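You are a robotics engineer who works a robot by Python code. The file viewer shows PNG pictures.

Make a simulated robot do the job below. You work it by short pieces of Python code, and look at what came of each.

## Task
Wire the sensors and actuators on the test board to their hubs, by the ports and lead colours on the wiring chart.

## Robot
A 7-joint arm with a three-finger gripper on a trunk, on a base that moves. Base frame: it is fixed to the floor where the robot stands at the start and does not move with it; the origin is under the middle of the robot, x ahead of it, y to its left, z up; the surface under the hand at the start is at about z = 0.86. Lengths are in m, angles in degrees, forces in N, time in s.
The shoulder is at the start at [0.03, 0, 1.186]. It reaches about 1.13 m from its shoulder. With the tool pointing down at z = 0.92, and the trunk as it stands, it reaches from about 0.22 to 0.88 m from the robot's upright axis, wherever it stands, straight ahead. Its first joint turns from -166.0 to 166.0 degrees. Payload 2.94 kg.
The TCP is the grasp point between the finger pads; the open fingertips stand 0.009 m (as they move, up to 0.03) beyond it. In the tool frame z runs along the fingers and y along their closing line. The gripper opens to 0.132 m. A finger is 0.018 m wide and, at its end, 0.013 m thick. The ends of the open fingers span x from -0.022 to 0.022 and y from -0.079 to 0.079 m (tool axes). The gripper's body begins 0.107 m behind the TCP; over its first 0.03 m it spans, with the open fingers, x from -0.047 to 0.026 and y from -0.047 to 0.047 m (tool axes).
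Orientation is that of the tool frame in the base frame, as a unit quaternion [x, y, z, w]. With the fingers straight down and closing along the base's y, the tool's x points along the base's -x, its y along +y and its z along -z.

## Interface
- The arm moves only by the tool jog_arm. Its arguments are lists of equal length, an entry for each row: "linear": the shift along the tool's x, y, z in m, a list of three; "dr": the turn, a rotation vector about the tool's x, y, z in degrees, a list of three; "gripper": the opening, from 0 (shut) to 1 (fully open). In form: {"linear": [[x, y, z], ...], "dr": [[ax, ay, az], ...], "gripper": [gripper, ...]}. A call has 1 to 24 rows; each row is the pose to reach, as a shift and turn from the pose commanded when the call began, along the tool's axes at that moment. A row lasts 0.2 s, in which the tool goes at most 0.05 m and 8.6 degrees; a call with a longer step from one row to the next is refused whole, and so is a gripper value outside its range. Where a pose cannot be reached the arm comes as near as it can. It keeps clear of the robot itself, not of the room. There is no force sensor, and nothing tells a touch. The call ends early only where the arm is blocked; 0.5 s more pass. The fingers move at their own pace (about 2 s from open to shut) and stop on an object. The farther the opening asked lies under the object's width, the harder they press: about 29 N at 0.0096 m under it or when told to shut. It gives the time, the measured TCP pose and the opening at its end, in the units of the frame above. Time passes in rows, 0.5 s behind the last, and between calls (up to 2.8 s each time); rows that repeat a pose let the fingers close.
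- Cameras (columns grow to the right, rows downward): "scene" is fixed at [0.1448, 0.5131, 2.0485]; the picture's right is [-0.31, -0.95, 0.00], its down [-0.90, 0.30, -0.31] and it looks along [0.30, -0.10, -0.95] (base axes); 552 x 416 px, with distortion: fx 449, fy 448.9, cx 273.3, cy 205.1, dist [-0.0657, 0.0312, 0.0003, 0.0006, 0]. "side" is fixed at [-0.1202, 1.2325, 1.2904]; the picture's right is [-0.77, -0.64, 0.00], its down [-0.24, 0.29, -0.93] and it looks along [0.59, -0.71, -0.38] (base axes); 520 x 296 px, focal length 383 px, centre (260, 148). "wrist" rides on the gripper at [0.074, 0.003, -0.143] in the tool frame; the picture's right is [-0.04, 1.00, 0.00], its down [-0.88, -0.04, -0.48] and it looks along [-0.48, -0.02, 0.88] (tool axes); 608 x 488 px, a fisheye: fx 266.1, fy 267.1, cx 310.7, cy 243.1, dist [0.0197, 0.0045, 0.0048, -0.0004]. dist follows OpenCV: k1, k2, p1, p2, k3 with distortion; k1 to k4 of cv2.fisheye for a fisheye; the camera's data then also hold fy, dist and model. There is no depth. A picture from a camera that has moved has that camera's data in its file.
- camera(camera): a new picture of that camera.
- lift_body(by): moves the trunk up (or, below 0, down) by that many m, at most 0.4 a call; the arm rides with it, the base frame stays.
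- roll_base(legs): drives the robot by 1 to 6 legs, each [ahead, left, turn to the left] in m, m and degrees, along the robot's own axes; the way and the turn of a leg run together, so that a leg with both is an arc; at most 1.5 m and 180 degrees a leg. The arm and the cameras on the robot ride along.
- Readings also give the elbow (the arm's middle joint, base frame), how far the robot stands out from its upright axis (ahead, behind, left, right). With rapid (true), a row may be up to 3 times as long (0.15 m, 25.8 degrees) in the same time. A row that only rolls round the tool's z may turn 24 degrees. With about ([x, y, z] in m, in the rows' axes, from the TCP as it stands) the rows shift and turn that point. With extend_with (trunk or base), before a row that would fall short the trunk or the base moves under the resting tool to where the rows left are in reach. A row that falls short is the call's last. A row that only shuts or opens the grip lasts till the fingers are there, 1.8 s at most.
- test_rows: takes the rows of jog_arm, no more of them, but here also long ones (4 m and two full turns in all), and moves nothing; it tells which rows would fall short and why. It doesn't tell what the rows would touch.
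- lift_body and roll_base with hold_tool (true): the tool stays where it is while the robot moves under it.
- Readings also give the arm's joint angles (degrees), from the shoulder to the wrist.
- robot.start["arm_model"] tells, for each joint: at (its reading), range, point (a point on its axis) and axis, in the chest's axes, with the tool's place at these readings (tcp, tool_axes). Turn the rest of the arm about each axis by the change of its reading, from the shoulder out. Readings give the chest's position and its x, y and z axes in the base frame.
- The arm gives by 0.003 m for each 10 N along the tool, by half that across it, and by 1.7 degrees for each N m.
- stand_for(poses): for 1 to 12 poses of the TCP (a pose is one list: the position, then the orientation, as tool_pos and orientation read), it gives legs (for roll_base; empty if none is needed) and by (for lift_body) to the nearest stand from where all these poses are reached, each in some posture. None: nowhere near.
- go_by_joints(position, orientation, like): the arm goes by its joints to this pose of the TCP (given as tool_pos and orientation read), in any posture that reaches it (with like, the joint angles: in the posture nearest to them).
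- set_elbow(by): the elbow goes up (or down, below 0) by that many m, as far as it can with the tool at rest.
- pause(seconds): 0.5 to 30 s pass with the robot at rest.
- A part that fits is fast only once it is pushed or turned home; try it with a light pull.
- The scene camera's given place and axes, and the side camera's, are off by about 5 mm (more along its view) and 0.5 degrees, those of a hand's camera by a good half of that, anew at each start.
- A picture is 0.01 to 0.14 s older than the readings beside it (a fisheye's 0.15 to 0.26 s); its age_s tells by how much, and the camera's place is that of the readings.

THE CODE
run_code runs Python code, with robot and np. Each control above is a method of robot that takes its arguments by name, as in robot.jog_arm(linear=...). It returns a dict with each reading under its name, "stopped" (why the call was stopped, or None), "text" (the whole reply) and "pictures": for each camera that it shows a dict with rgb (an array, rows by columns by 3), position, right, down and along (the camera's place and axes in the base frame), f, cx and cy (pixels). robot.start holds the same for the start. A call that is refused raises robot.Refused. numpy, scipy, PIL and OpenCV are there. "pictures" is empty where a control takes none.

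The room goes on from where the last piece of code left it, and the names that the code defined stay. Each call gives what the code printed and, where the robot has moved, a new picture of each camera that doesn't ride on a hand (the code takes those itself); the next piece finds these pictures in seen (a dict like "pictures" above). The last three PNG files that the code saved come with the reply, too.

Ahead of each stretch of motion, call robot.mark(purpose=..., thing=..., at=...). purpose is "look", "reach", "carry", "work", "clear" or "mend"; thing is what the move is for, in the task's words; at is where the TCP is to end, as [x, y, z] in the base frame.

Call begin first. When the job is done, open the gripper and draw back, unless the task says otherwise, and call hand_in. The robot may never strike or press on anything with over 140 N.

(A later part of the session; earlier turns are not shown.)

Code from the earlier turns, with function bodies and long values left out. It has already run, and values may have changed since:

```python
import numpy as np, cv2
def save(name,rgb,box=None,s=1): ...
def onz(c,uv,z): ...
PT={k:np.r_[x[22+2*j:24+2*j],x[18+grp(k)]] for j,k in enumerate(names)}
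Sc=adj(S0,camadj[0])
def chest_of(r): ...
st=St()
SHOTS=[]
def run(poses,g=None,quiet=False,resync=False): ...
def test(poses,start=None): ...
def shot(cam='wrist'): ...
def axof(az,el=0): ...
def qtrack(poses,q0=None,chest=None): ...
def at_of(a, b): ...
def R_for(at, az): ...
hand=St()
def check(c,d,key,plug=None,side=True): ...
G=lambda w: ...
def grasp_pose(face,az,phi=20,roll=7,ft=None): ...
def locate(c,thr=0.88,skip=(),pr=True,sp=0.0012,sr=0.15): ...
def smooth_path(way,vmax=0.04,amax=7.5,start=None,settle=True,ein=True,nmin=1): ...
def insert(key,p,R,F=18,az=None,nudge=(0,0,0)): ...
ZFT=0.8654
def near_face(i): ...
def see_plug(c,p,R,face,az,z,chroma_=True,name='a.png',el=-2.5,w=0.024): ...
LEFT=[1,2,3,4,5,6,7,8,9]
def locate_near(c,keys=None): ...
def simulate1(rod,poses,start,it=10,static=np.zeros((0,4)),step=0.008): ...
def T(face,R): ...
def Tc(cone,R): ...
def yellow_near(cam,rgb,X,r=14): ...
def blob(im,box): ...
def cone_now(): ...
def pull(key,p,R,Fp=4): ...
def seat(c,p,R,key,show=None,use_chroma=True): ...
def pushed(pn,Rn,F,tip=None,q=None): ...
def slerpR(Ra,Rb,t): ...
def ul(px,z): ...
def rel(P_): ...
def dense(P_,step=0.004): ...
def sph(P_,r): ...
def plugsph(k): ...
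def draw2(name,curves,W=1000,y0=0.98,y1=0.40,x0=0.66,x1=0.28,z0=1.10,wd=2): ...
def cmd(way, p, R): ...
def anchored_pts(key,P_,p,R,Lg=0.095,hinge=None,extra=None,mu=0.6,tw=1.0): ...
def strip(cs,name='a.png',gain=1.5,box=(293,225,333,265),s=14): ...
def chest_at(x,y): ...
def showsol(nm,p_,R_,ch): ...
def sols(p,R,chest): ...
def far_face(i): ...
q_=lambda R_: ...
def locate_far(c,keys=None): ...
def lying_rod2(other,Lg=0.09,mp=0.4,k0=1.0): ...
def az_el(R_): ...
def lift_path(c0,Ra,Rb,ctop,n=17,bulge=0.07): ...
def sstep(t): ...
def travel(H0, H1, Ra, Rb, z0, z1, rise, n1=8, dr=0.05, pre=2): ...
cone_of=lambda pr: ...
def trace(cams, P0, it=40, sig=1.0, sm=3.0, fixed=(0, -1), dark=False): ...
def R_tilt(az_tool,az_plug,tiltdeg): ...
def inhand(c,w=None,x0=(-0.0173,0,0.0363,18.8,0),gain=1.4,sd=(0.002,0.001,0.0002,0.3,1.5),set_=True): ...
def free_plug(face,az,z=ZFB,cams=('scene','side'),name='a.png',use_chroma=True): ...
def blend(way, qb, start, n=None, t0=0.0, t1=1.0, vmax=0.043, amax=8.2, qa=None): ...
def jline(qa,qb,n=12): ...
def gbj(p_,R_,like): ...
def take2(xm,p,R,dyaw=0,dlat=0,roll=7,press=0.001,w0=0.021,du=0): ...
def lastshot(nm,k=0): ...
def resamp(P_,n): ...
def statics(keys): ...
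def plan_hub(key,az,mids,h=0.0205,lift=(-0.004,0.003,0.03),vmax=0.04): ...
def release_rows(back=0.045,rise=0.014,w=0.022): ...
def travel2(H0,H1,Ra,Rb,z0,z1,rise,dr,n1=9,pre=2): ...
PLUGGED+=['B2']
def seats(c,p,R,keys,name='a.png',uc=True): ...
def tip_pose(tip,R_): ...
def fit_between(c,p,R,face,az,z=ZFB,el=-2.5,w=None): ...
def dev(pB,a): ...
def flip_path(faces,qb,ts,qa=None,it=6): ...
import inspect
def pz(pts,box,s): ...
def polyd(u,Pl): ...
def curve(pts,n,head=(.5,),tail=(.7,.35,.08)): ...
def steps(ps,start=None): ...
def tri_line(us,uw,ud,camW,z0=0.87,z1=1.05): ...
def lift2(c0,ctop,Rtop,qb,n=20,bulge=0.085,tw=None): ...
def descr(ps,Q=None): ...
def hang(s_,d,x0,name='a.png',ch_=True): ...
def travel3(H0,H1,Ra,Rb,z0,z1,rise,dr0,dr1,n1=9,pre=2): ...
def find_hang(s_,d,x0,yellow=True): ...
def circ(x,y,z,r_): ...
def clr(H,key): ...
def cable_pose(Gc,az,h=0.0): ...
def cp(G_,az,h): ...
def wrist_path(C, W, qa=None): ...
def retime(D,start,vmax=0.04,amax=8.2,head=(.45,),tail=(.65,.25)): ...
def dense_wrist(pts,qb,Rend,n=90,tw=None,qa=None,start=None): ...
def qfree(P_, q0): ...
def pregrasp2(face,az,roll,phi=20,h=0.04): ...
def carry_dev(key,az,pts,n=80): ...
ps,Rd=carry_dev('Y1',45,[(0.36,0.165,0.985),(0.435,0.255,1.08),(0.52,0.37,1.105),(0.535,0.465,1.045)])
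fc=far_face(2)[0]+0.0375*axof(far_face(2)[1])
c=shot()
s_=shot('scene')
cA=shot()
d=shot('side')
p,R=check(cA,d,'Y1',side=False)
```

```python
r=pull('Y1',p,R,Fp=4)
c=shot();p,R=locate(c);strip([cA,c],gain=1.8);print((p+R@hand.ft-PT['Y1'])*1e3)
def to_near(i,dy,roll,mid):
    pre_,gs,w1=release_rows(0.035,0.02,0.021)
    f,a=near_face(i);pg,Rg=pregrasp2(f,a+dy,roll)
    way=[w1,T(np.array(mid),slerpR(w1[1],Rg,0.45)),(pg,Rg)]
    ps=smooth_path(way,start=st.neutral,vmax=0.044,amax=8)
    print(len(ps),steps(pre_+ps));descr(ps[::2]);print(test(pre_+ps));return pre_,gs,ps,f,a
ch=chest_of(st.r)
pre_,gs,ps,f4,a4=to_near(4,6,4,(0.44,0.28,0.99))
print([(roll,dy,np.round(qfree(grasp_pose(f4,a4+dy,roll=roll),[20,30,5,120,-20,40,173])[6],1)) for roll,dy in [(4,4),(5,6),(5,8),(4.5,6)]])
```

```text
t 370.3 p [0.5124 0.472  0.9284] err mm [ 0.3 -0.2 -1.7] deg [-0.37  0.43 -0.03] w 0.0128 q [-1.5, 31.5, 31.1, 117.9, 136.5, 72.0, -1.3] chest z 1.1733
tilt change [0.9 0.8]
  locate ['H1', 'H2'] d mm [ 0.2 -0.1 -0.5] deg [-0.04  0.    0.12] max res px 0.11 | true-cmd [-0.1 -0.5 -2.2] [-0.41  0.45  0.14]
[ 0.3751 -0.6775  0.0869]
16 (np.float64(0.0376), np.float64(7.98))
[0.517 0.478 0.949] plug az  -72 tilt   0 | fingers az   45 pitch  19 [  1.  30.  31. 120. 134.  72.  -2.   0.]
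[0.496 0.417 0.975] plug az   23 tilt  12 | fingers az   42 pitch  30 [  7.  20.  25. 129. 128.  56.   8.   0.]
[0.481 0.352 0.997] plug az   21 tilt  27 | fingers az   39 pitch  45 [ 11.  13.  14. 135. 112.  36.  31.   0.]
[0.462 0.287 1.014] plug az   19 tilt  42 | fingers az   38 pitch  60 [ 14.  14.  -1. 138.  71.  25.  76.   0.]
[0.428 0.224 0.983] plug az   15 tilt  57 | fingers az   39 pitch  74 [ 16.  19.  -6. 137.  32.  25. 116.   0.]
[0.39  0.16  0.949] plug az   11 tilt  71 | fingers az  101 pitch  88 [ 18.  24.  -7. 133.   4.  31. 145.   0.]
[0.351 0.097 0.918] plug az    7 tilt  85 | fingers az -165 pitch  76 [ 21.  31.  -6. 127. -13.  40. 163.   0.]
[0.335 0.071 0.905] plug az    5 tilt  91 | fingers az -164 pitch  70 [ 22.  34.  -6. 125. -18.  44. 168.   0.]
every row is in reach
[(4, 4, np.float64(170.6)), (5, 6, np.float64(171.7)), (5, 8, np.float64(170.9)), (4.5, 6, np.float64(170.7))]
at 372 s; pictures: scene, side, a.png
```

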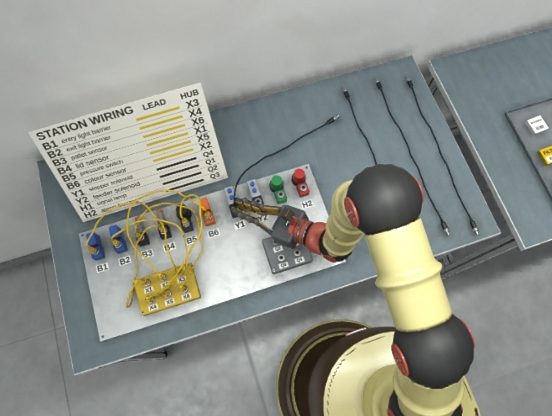

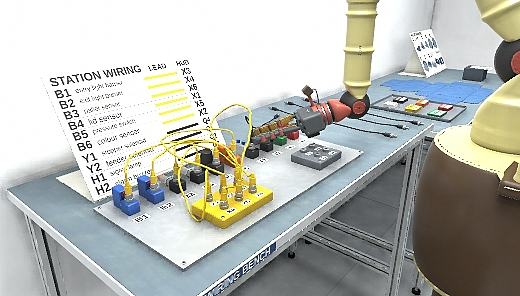

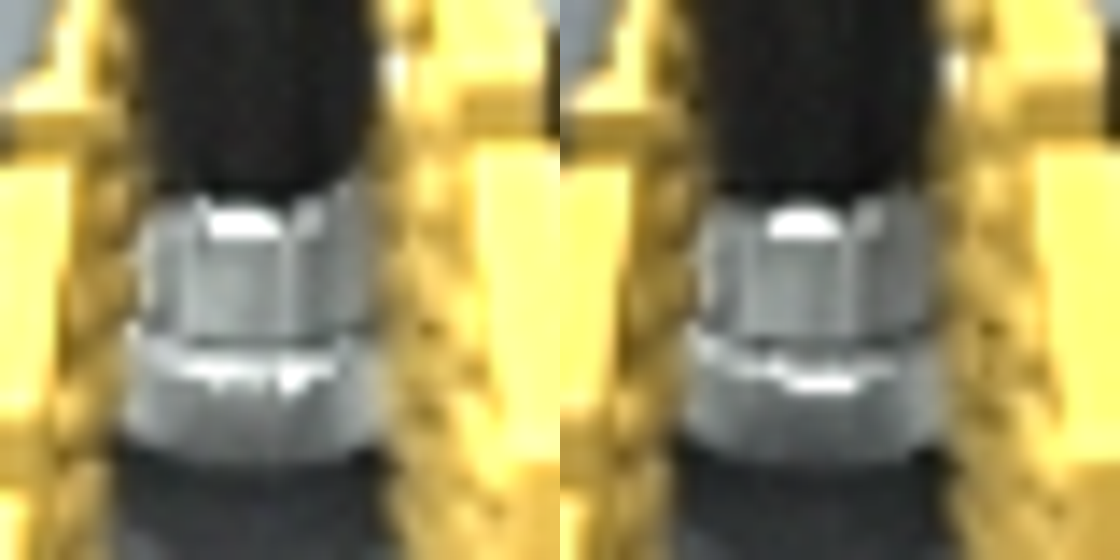

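```python
PLUGGED.append('Y1')
robot.mark(purpose='clear',thing='plug in Y1',at=ps[1][0].tolist())
r=run(pre_,g=gs)
robot.mark(purpose='reach',thing='black lead for Y2',at=grasp_pose(f4,a4)[0].tolist())
r=run(ps,g=G(0.024))
c=shot();p,R=locate_near(c);xm=see_plug(c,p,R,f4,a4,ZFT,chroma_=False,w=0.024)
s_=shot('scene');save('c.png',s_['rgb'],(200,70,440,290),4.5)
```

```text
t 373.3 p [0.5117 0.4706 0.9293] err mm [ 0.2 -1.5  2.2] deg [-0.14  0.1  -0.  ] w 0.0204 q [-1.4, 31.5, 31.1, 117.9, 136.2, 71.6, -1.1] chest z 1.1745
t 377.5 p [0.3267 0.0709 0.9364] err mm [ 0.8 -0.9  2.1] deg [-0.01 -0.31 -0.02] w 0.0237 q [21.8, 32.0, -2.6, 123.5, -17.9, 44.2, 168.1] chest z 1.1741
  near: n 3 d mm [ 0.  -1.2  0.7] [ 0.   -0.    0.07] res [ 0.1  0.5  0.   0.2  0.4 -0.7] true-cmd [ 2.6 -1.4  1.8]
plug [ 0.2966  0.0661  0.8654  0.2825 -2.4998] rms 13.7 moved [ 0.5 -0.1 -0. ]
at 378 s; pictures: scene, side, a.png, c.png
```

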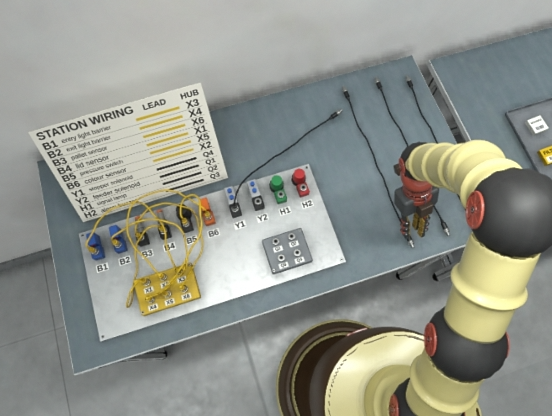

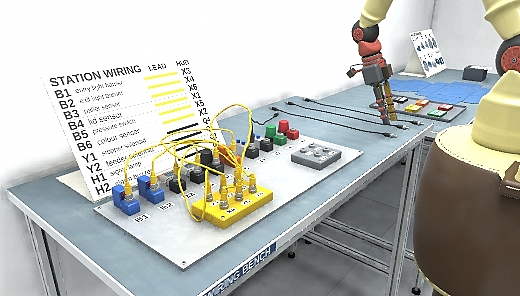

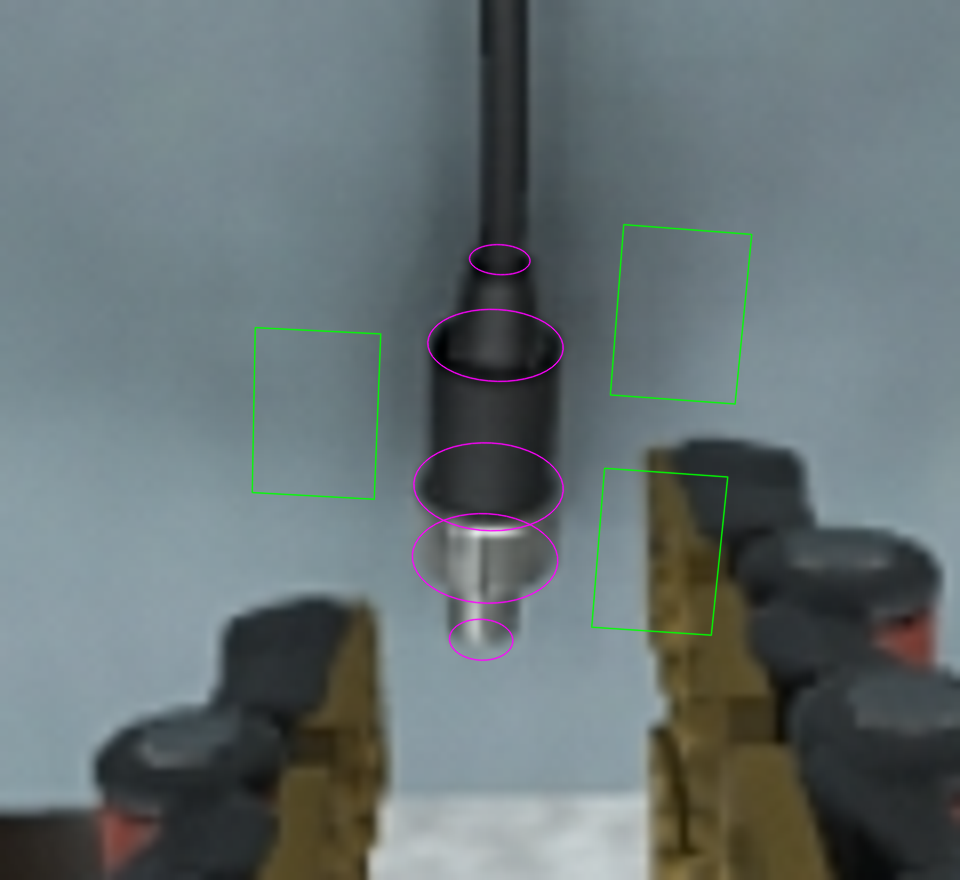

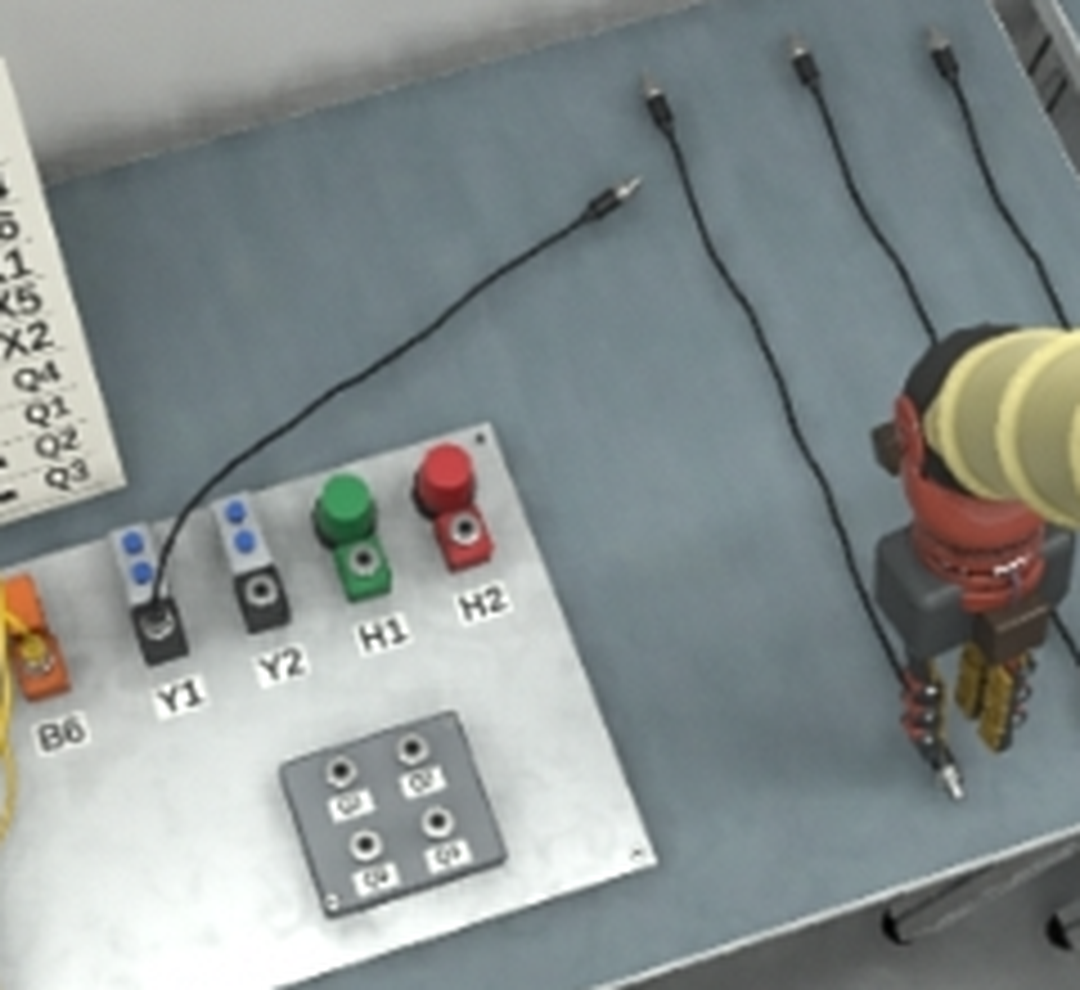

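```python
c=take2(xm,p,R,dyaw=5.5,dlat=0,roll=4.5,press=0.001,w0=0.023)
x=inhand(c,sd=(0.002,0.001,0.0005,0.7,1.5),gain=1.7)
f0=np.ravel(onz(Sc,np.array([200+625/4.5,70+190/4.5]),ZFT));xa=free_plug(f0,112,z=ZFT,name='b.png',use_chroma=False)
save('c.png',shot('side')['rgb'],(215,85,335,165),9)
```

```text
t 379.6 p [0.3242 0.0699 0.8937] err mm [ 1.8 -0.7  2.9] deg [-0.33 -0.1   0.24] w 0.013 q [21.6, 35.6, 0.0, 122.4, -21.0, 39.7, 171.6] chest z 1.1742
tilt [-0.2 -0.3]
in hand [-0.017  -0.0005  0.0364 19.2095  0.1104] 16.2
in hand [-0.017  -0.0005  0.0364 19.2095  0.1104] 16.2
free plug [  0.736    0.1103   0.8654 107.1661  -2.4998] 28.4
at 380 s; pictures: scene, side, a.png, b.png, c.png
```

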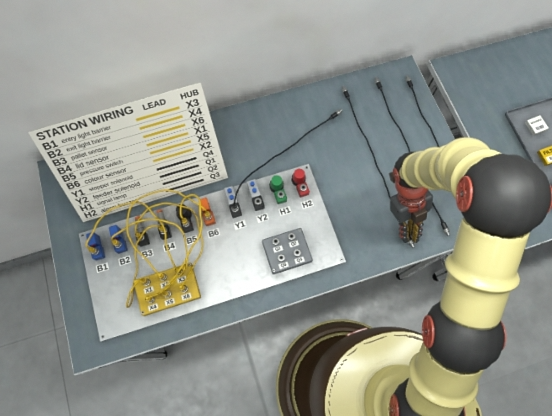

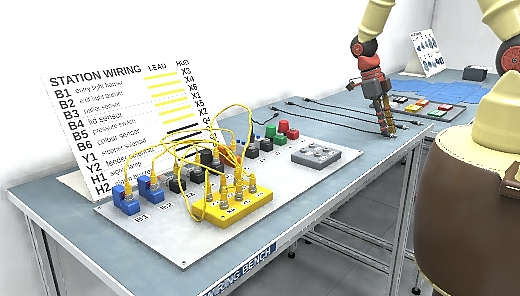

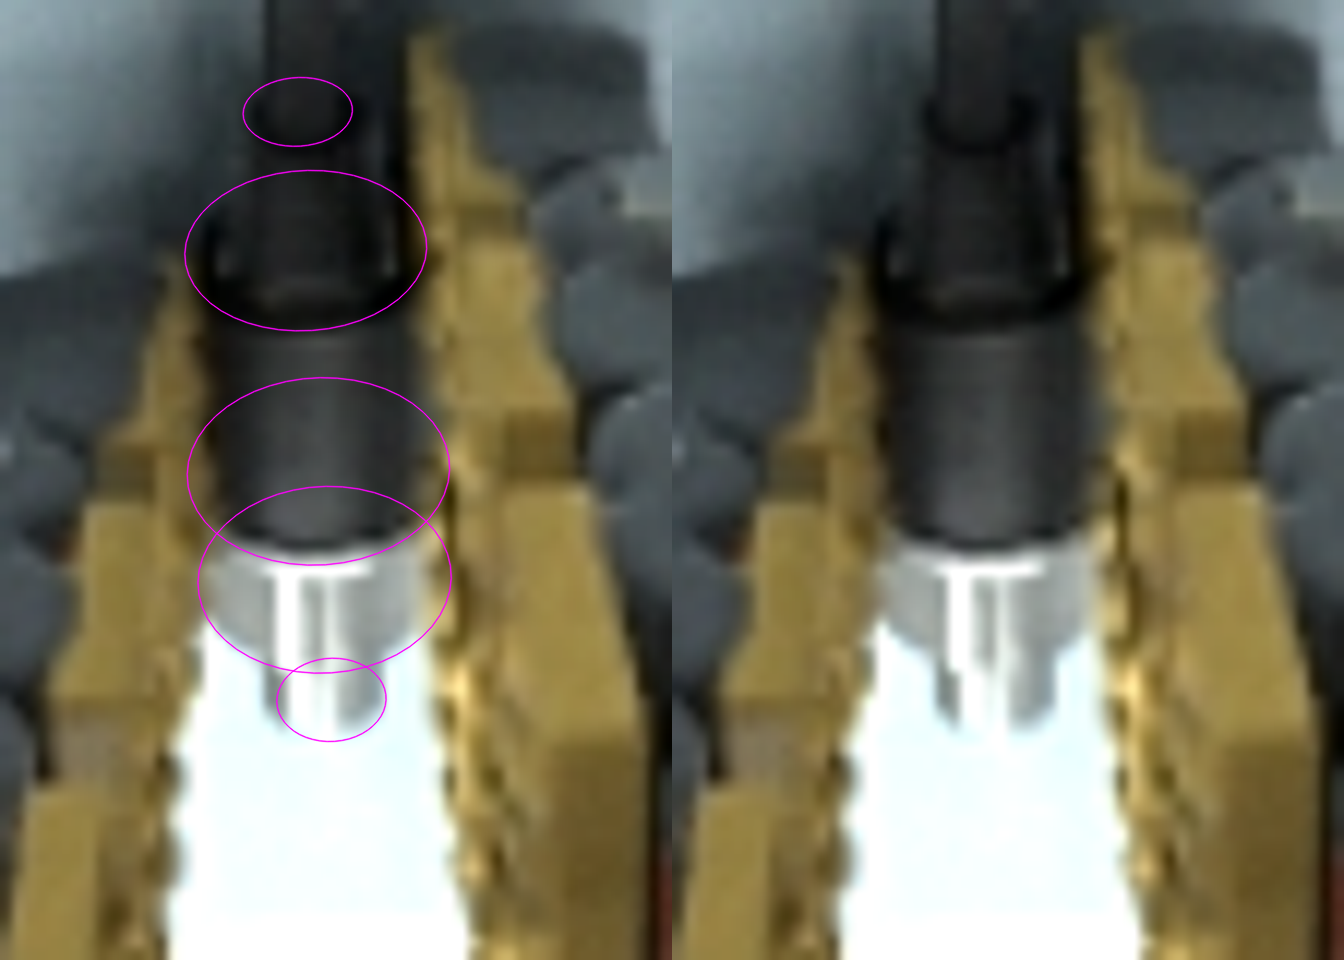

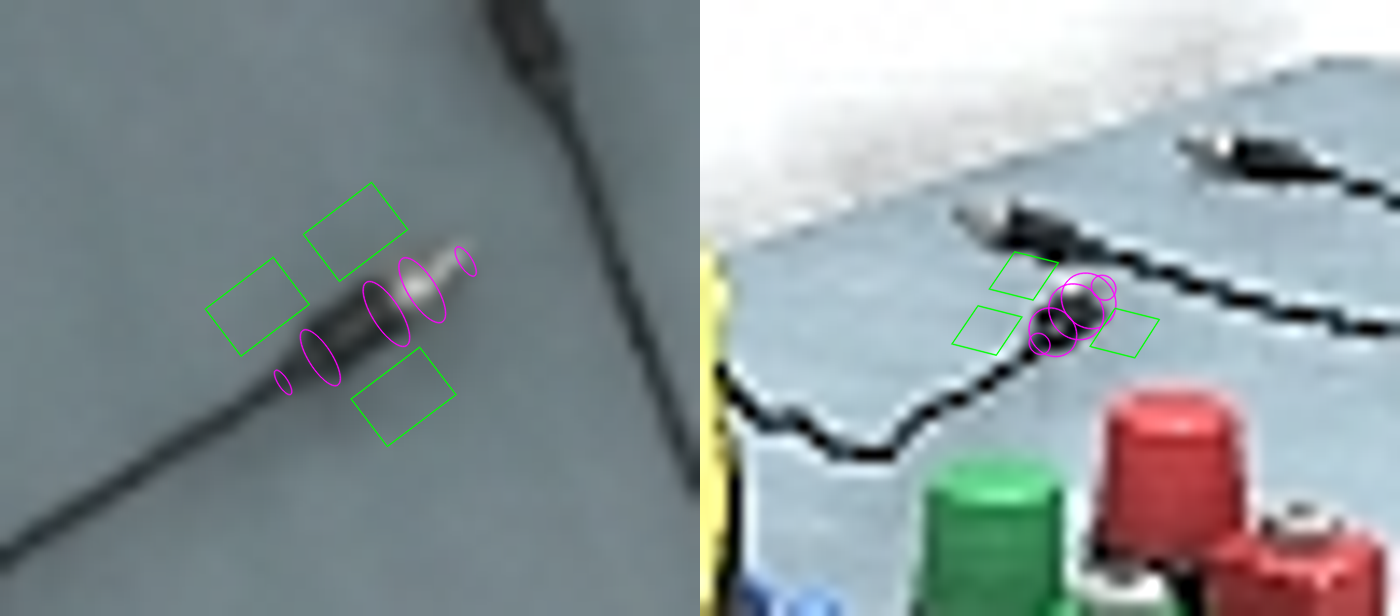

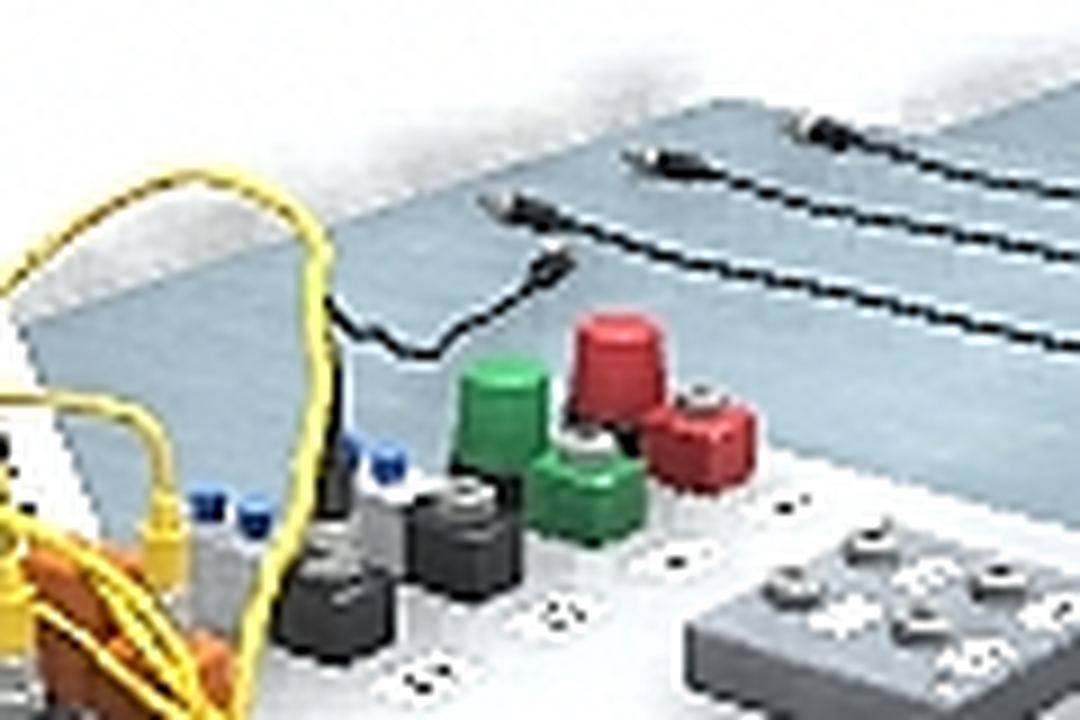

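```python
hand.ft=np.array([-0.017,-0.0008,0.0364]);hand.at=at_of(19.1,1.2);LEFT.remove(4)
def descr(ps,Q=None):
    Q=qtrack(ps) if Q is None else Q
    for x,q in zip(ps,Q):
        a=x[1]@hand.at;z=x[1][:,2]
        print(np.round(cone_of(x),3),'plug az %4.0f tilt %3.0f | fingers az %4.0f pitch %3.0f'%(np.degrees(np.arctan2(a[1],a[0])),np.degrees(np.arccos(min(a[2],1))),np.degrees(np.arctan2(z[1],z[0])),-np.degrees(np.arcsin(z[2]))),np.round(q,0))
ps,Rd=carry_dev('Y2',45,[(0.322,0.068,0.98),(0.322,0.10,1.08),(0.385,0.215,1.11),(0.48,0.33,1.10),(0.527,0.41,1.035)])
print(len(ps),steps(ps));Q=qtrack(ps);descr(ps[::3],Q[::3]);tx=test(ps);print(tx)
if 'every row' in tx and len(ps)<=24 and Q[:,5].min()>12:
    robot.mark(purpose='carry',thing='black lead to Y2',at=ps[-1][0].tolist())
    r=run(ps)
    c=shot();d=shot('side');s_=shot('scene');x=inhand(c,x0=(-0.017,-0.0008,0.0364,19,1.2),gain=1.8);p,R=check(c,d,'Y2',side=False)
    save('c.png',s_['rgb'],(200,70,440,290),4.5)
```

```text
22 (np.float64(0.0354), np.float64(6.65))
[0.33  0.068 0.878] plug az    5 tilt  89 | fingers az -163 pitch  72 [ 23.  34.  -0. 124. -19.  39. 168.   0.]
[0.321 0.069 0.987] plug az   11 tilt  72 | fingers az  135 pitch  88 [ 32.  17.  -5. 134.   1.  36. 134.   0.]
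[0.326 0.11  1.088] plug az   16 tilt  54 | fingers az   37 pitch  72 [ 39.   4.  -8. 139.  25.  43. 102.   0.]
[0.378 0.205 1.11 ] plug az   20 tilt  36 | fingers az   38 pitch  55 [ 34.   2.  -6. 144.  55.  42.  76.   0.]
[0.446 0.289 1.11 ] plug az   24 tilt  19 | fingers az   40 pitch  38 [ 26.   8.  -1. 144.  89.  46.  43.   0.]
[0.505 0.367 1.08 ] plug az   27 tilt   3 | fingers az   44 pitch  22 [ 17.  21.   8. 137. 113.  62.  13.   0.]
[0.531 0.425 1.   ] plug az -153 tilt   0 | fingers az   45 pitch  19 [  8.  33.  14. 130. 126.  69.   2.   0.]
[0.532 0.428 0.961] plug az    7 tilt   0 | fingers az   45 pitch  19 [  8.  38.  15. 127. 128.  71.  -2.   0.]
every row is in reach
t 385.0 p [0.512  0.406  0.9535] err mm [ 0.1 -1.8  1.6] deg [-0.19  0.05  0.05] w 0.013 q [8.1, 30.4, 22.7, 124.4, 126.0, 69.4, 0.7] chest z 1.1596
in hand [-0.017  -0.0009  0.0365 18.996   1.3846] 16.6
  locate ['Q1', 'Y2'] d mm [-0.5 -0.   0.4] deg [ 0.    0.01 -0.01] max res px 0.02 | true-cmd [-1.5 -2.1  1.8] [-0.25  0.12  0.13]
tip-socket mm [-1.7 -2.1 12.7] axis [0.3 0.2]
at 386 s; pictures: scene, side, a.png, c.png
```

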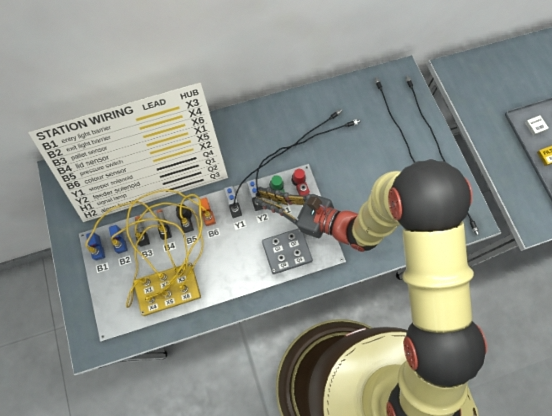

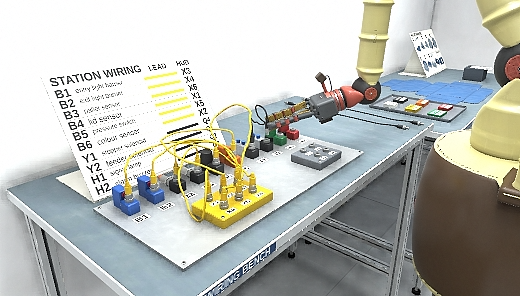

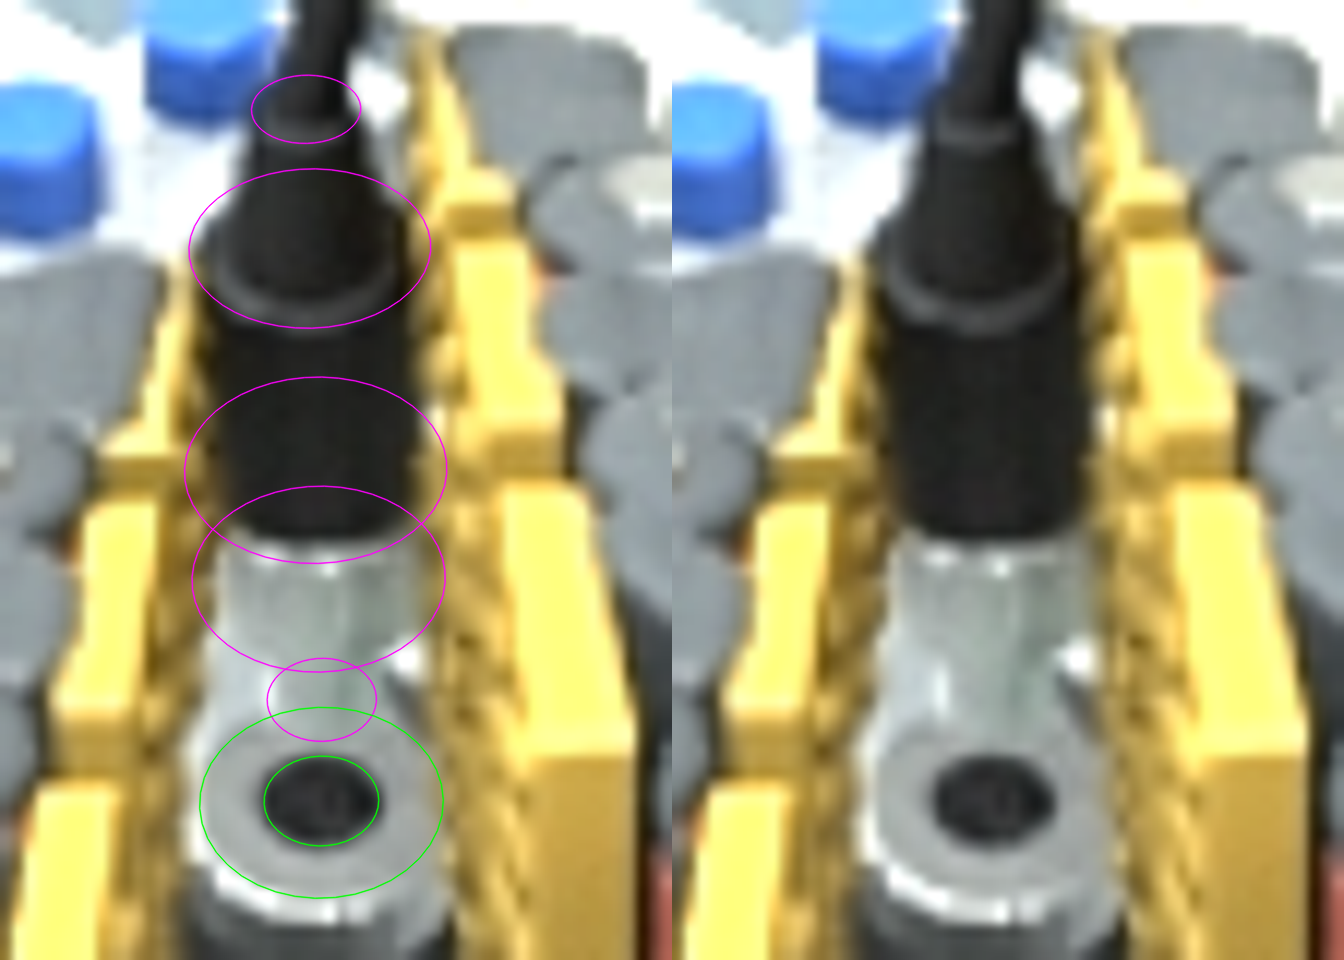

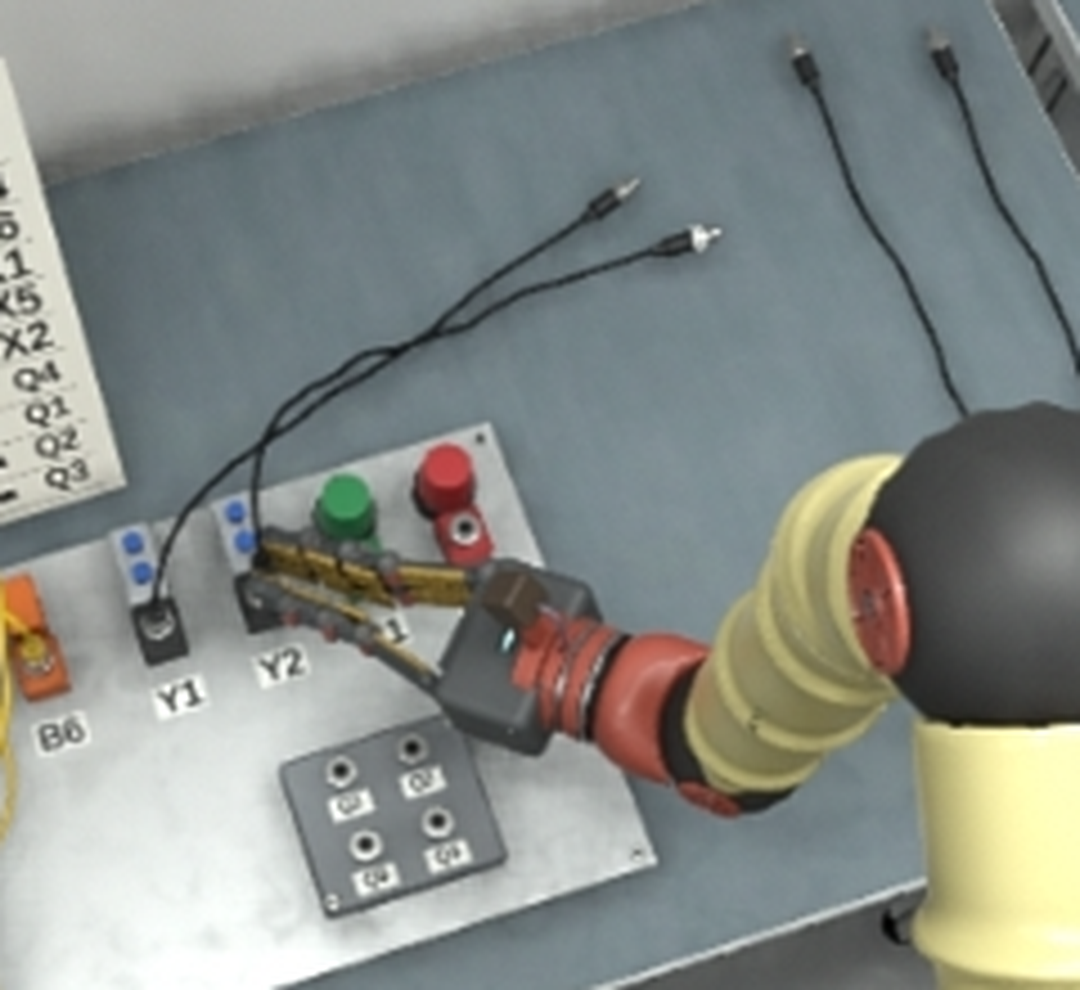

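```python
hand.ft=np.array([-0.017,-0.00075,0.0365]);hand.at=at_of(19,1.1)
r=insert('Y2',p,R,F=13,az=45)
cA=shot();d=shot('side');p,R=check(cA,d,'Y2',side=False)
```

```text
t 387.8 p [0.5135 0.4086 0.9283] err mm [ 1.7 -1.   9.5] deg [ 1.1  -1.41  0.51] w 0.0125 q [8.2, 34.4, 24.3, 121.3, 126.4, 72.0, -1.1] chest z 1.1597
tilt change [-2.6 -0.1]
  locate ['H2', 'Q1'] d mm [-1.1 -0.1  0.2] deg [-0.02 -0.01  0.09] max res px 0.04 | true-cmd [-0.6 -1.7  8.7] [ 0.99 -1.34  0.63]
tip-socket mm [ -0.4   0.8 -13.1] axis [-0.4 -0.6]
at 388 s; pictures: scene, side, a.png
```

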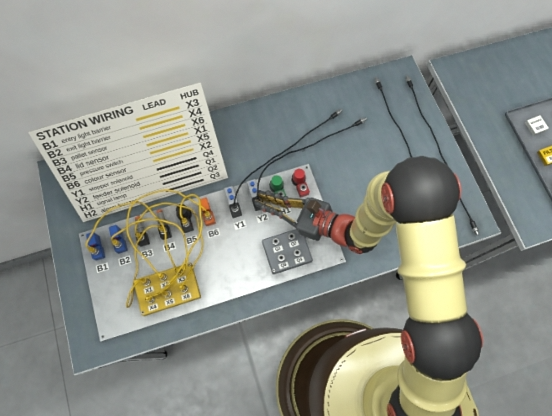

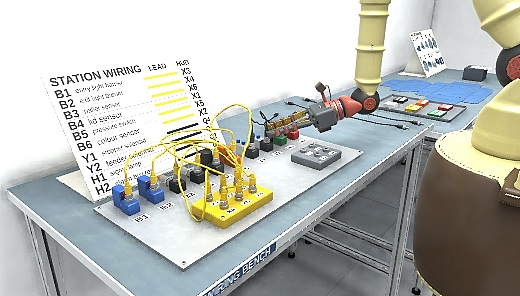

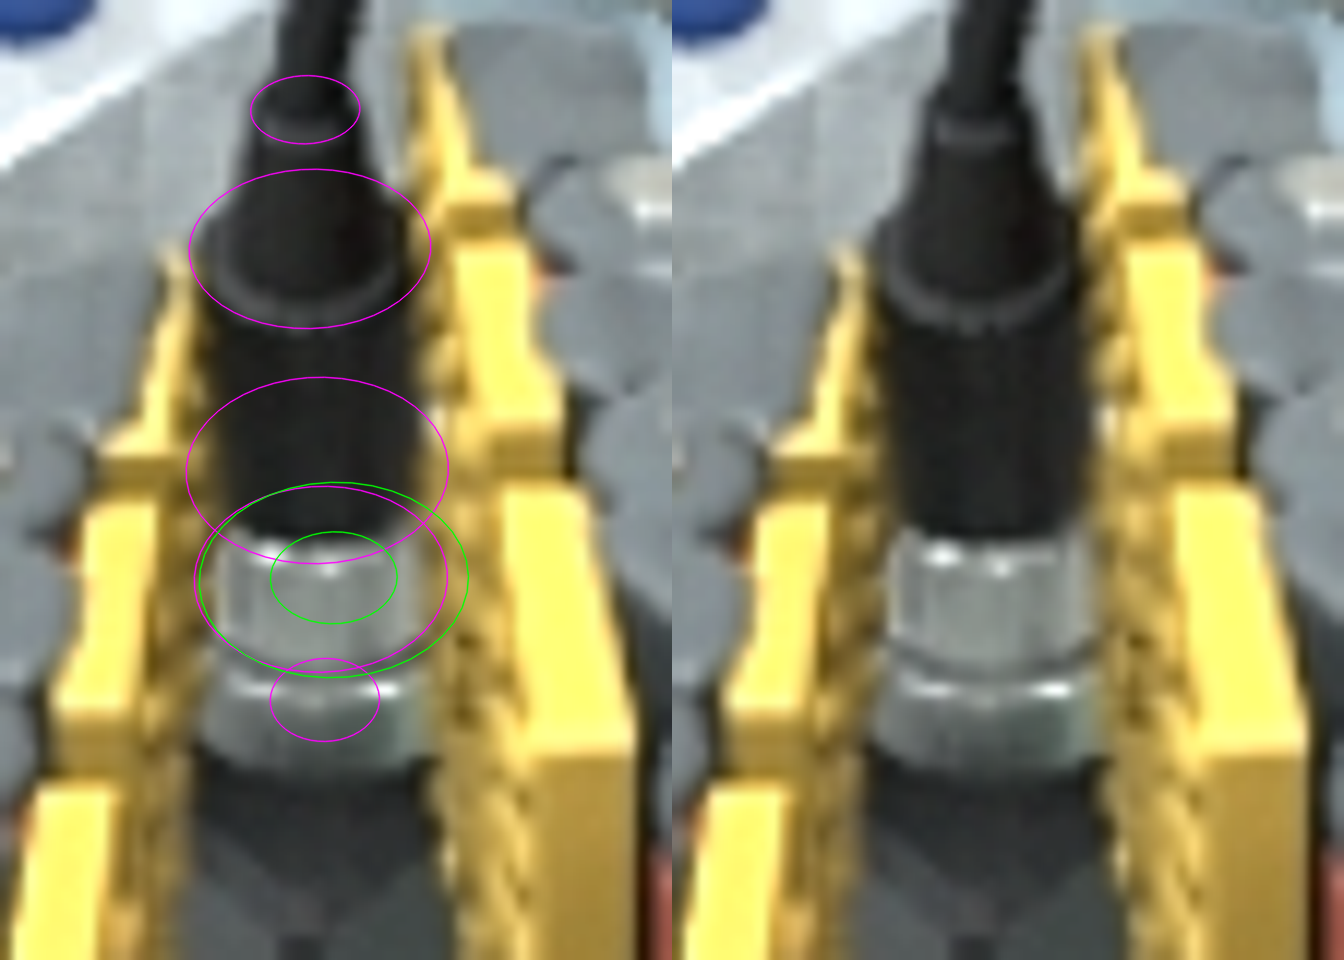

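```python
W=[x for x in SHOTS if x['name']=='wrist']
def at_clock(t): return min(W,key=lambda x:abs(x['r']['clock']-t))
cs=[at_clock(t) for t in (270.9,299.7,367.2,370.3)]+[cA]
strip(cs,gain=1.5,box=(299,232,324,264),s=12)
for x in cs:
    col=x['rgb'][236:260,310:314].astype(float).mean((1,2));print(x['r']['clock'],np.round(col).astype(int))
```

```text
270.9 [ 54  54  54  52  63  96 133  91  86  85  86  86  88  86  72  99 181  92  76  72  64  55  52  54]
299.7 [ 53  53  52  53  51  63  88  81  89  91  92  93  93  94  94  82  66 160 127  91  72  67  60  56]
367.2 [ 20  19  15  38 113 147  87  83  85  86  85  84  85  70 103 138 122  79  67  60  54  50  35  28]
370.3 [ 17  16  12  35 107 136  77  73  75  76  77  76  77  59  67 103 145  70  53  50  45  41  30  23]
387.8 [ 27  27  26  23  66 110 118  95  92  93  93  94  96  96  84  77  92  92  72  60  56  49  45  38]
at 388 s; pictures: a.png
```

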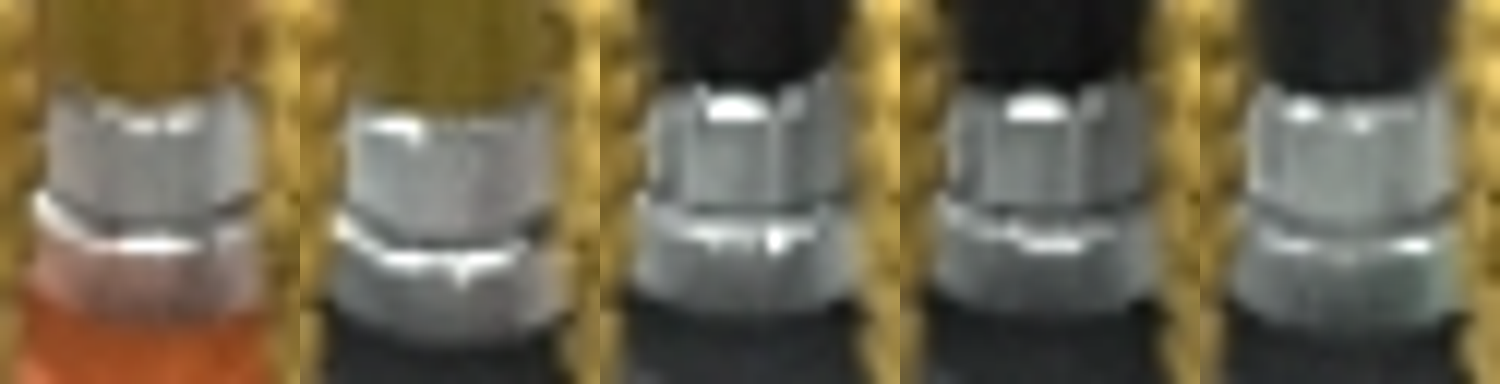

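```python
r=pull('Y2',p,R,Fp=4)
c=shot();p,R=locate(c);strip([cA,c],gain=1.6);print((p+R@hand.ft-PT['Y2'])*1e3)
s_=shot('scene');save('c.png',s_['rgb'],(200,70,440,290),4.5);save('b.png',c['rgb'],None,1.5)
```

```text
t 392.1 p [0.5134 0.4088 0.9285] err mm [-0.3 -1.3  0.3] deg [0.04 0.1  0.34] w 0.0127 q [8.0, 33.8, 24.5, 121.8, 126.9, 71.8, -1.4] chest z 1.1603
tilt change [-0.3 -0.2]
  locate ['H2', 'Q1'] d mm [-1.4  0.2 -0.6] deg [-0.02 -0.02  0.17] max res px 0.07 | true-cmd [-2.7 -2.2 -0.3] [-0.06  0.08  0.48]
[-0.6701  0.5694  0.2514]
at 392 s; pictures: scene, side, a.png, c.png, b.png
```

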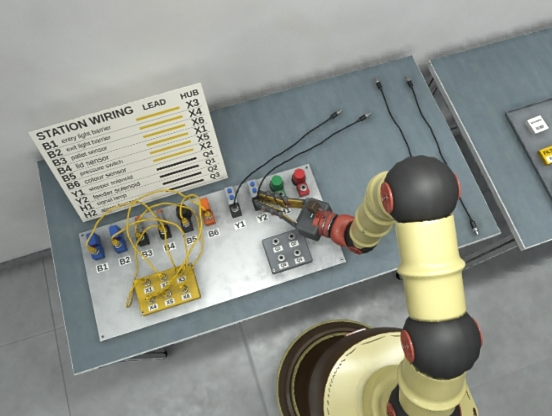

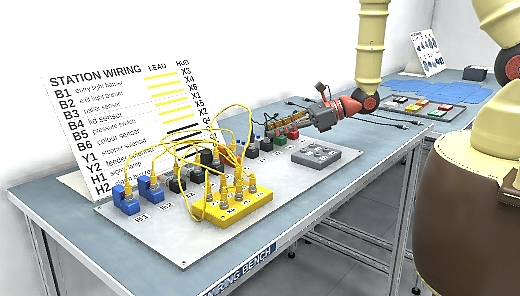

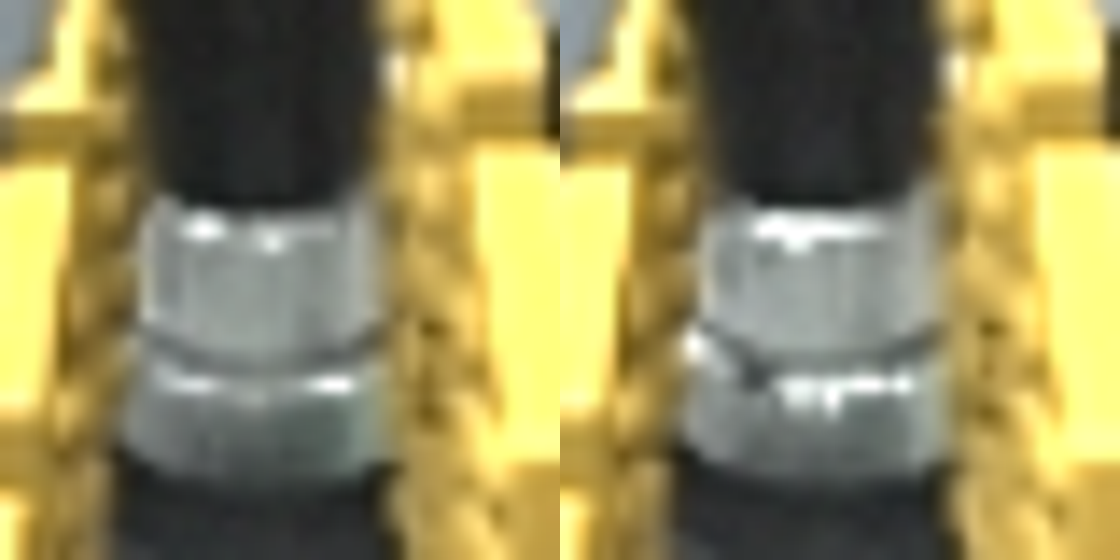

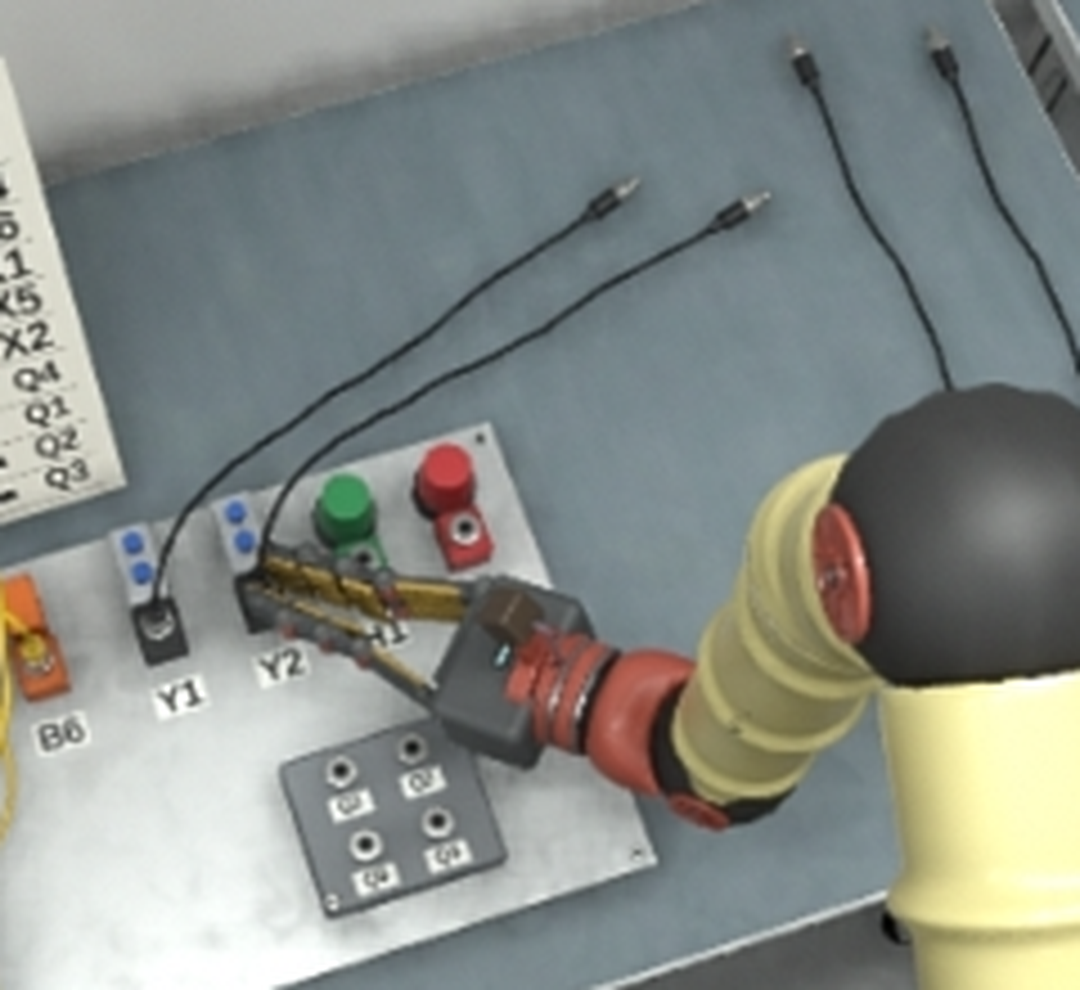

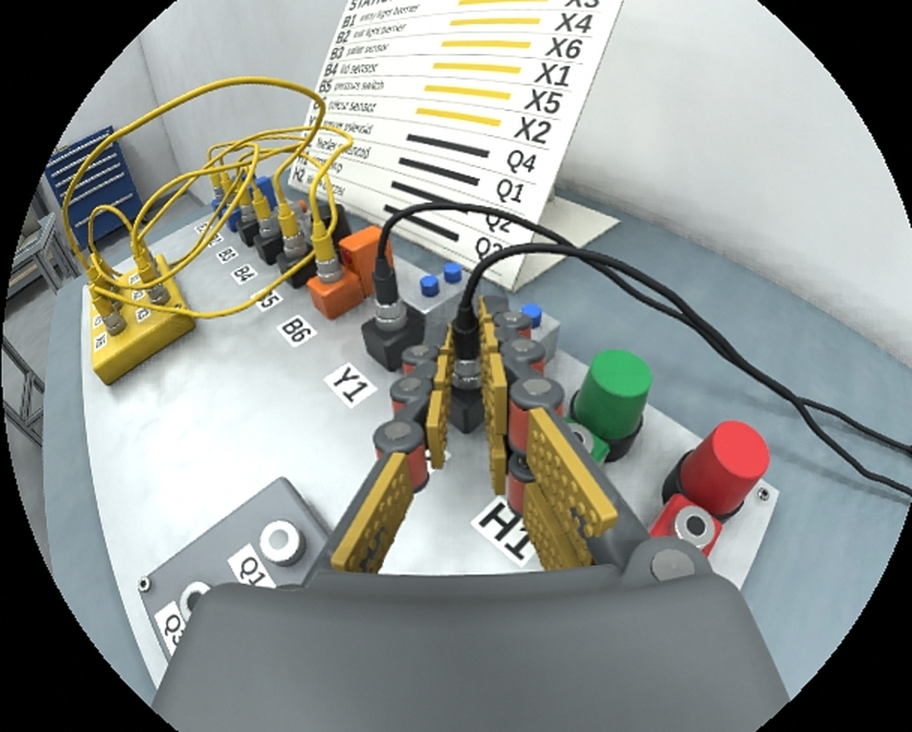

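```python
PLUGGED.append('Y2')
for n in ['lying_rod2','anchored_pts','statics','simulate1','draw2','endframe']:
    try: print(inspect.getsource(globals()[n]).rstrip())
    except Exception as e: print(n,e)
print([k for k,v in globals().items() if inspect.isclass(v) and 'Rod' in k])
pre_,gs,ps,f7,a7=to_near(7,1,7,(0.44,0.22,0.985))
```

```text
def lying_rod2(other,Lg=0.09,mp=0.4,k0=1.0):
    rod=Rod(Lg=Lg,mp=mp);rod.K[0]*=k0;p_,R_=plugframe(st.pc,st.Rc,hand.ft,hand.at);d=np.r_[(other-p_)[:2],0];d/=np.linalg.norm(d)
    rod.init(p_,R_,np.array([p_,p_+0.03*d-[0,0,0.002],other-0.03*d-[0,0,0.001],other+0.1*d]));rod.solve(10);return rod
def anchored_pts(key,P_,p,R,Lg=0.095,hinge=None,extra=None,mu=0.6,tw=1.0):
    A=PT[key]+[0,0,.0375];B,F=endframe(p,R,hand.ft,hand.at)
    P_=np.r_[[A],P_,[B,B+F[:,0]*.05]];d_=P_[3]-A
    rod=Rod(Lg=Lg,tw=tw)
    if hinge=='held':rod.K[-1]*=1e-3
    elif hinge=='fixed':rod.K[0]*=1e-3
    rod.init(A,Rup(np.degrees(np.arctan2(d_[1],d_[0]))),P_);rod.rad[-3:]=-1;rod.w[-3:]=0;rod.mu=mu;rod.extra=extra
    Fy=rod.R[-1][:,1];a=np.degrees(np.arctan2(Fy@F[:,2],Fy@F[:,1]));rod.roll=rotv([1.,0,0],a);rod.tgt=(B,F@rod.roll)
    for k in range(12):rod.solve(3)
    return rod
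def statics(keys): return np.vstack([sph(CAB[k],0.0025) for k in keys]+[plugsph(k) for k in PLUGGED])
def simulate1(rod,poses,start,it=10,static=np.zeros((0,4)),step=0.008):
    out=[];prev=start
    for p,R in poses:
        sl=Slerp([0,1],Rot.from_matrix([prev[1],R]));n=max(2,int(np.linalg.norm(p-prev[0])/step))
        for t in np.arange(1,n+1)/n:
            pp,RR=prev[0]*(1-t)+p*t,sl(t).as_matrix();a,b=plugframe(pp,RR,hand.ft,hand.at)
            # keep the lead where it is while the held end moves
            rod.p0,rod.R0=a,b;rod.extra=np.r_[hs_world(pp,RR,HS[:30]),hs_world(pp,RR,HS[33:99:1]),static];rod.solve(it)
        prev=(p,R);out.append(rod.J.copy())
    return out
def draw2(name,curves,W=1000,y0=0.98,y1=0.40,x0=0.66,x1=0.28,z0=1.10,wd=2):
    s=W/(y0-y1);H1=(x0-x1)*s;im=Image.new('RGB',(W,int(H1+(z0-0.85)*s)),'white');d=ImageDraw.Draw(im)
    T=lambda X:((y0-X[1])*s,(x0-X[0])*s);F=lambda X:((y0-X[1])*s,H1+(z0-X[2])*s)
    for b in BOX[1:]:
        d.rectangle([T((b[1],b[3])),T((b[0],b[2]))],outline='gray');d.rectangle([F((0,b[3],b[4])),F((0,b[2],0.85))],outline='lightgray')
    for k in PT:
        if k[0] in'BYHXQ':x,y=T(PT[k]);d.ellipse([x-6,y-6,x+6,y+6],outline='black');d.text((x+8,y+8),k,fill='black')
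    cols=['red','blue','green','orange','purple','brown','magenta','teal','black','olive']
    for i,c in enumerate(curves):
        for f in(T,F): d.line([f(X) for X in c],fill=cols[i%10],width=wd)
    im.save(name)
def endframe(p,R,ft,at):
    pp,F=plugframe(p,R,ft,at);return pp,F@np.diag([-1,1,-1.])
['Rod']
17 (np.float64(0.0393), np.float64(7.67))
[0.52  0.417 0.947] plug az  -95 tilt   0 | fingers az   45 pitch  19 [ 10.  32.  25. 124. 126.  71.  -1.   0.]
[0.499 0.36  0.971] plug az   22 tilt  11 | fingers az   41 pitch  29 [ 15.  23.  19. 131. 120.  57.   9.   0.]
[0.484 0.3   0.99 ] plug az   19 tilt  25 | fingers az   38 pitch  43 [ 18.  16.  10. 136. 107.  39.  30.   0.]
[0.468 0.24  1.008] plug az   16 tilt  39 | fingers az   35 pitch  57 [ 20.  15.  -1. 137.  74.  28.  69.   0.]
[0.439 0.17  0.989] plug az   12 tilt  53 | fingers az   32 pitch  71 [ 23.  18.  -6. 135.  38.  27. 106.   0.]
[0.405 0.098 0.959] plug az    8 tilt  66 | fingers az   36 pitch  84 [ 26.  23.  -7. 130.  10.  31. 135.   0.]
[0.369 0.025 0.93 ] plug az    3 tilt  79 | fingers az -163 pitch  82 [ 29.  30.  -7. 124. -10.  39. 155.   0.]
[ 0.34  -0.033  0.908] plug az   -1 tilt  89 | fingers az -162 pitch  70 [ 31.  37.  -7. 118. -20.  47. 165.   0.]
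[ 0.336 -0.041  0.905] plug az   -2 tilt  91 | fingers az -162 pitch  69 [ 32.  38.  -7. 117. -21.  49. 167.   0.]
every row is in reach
at 392 s; pictures: scene, side
```

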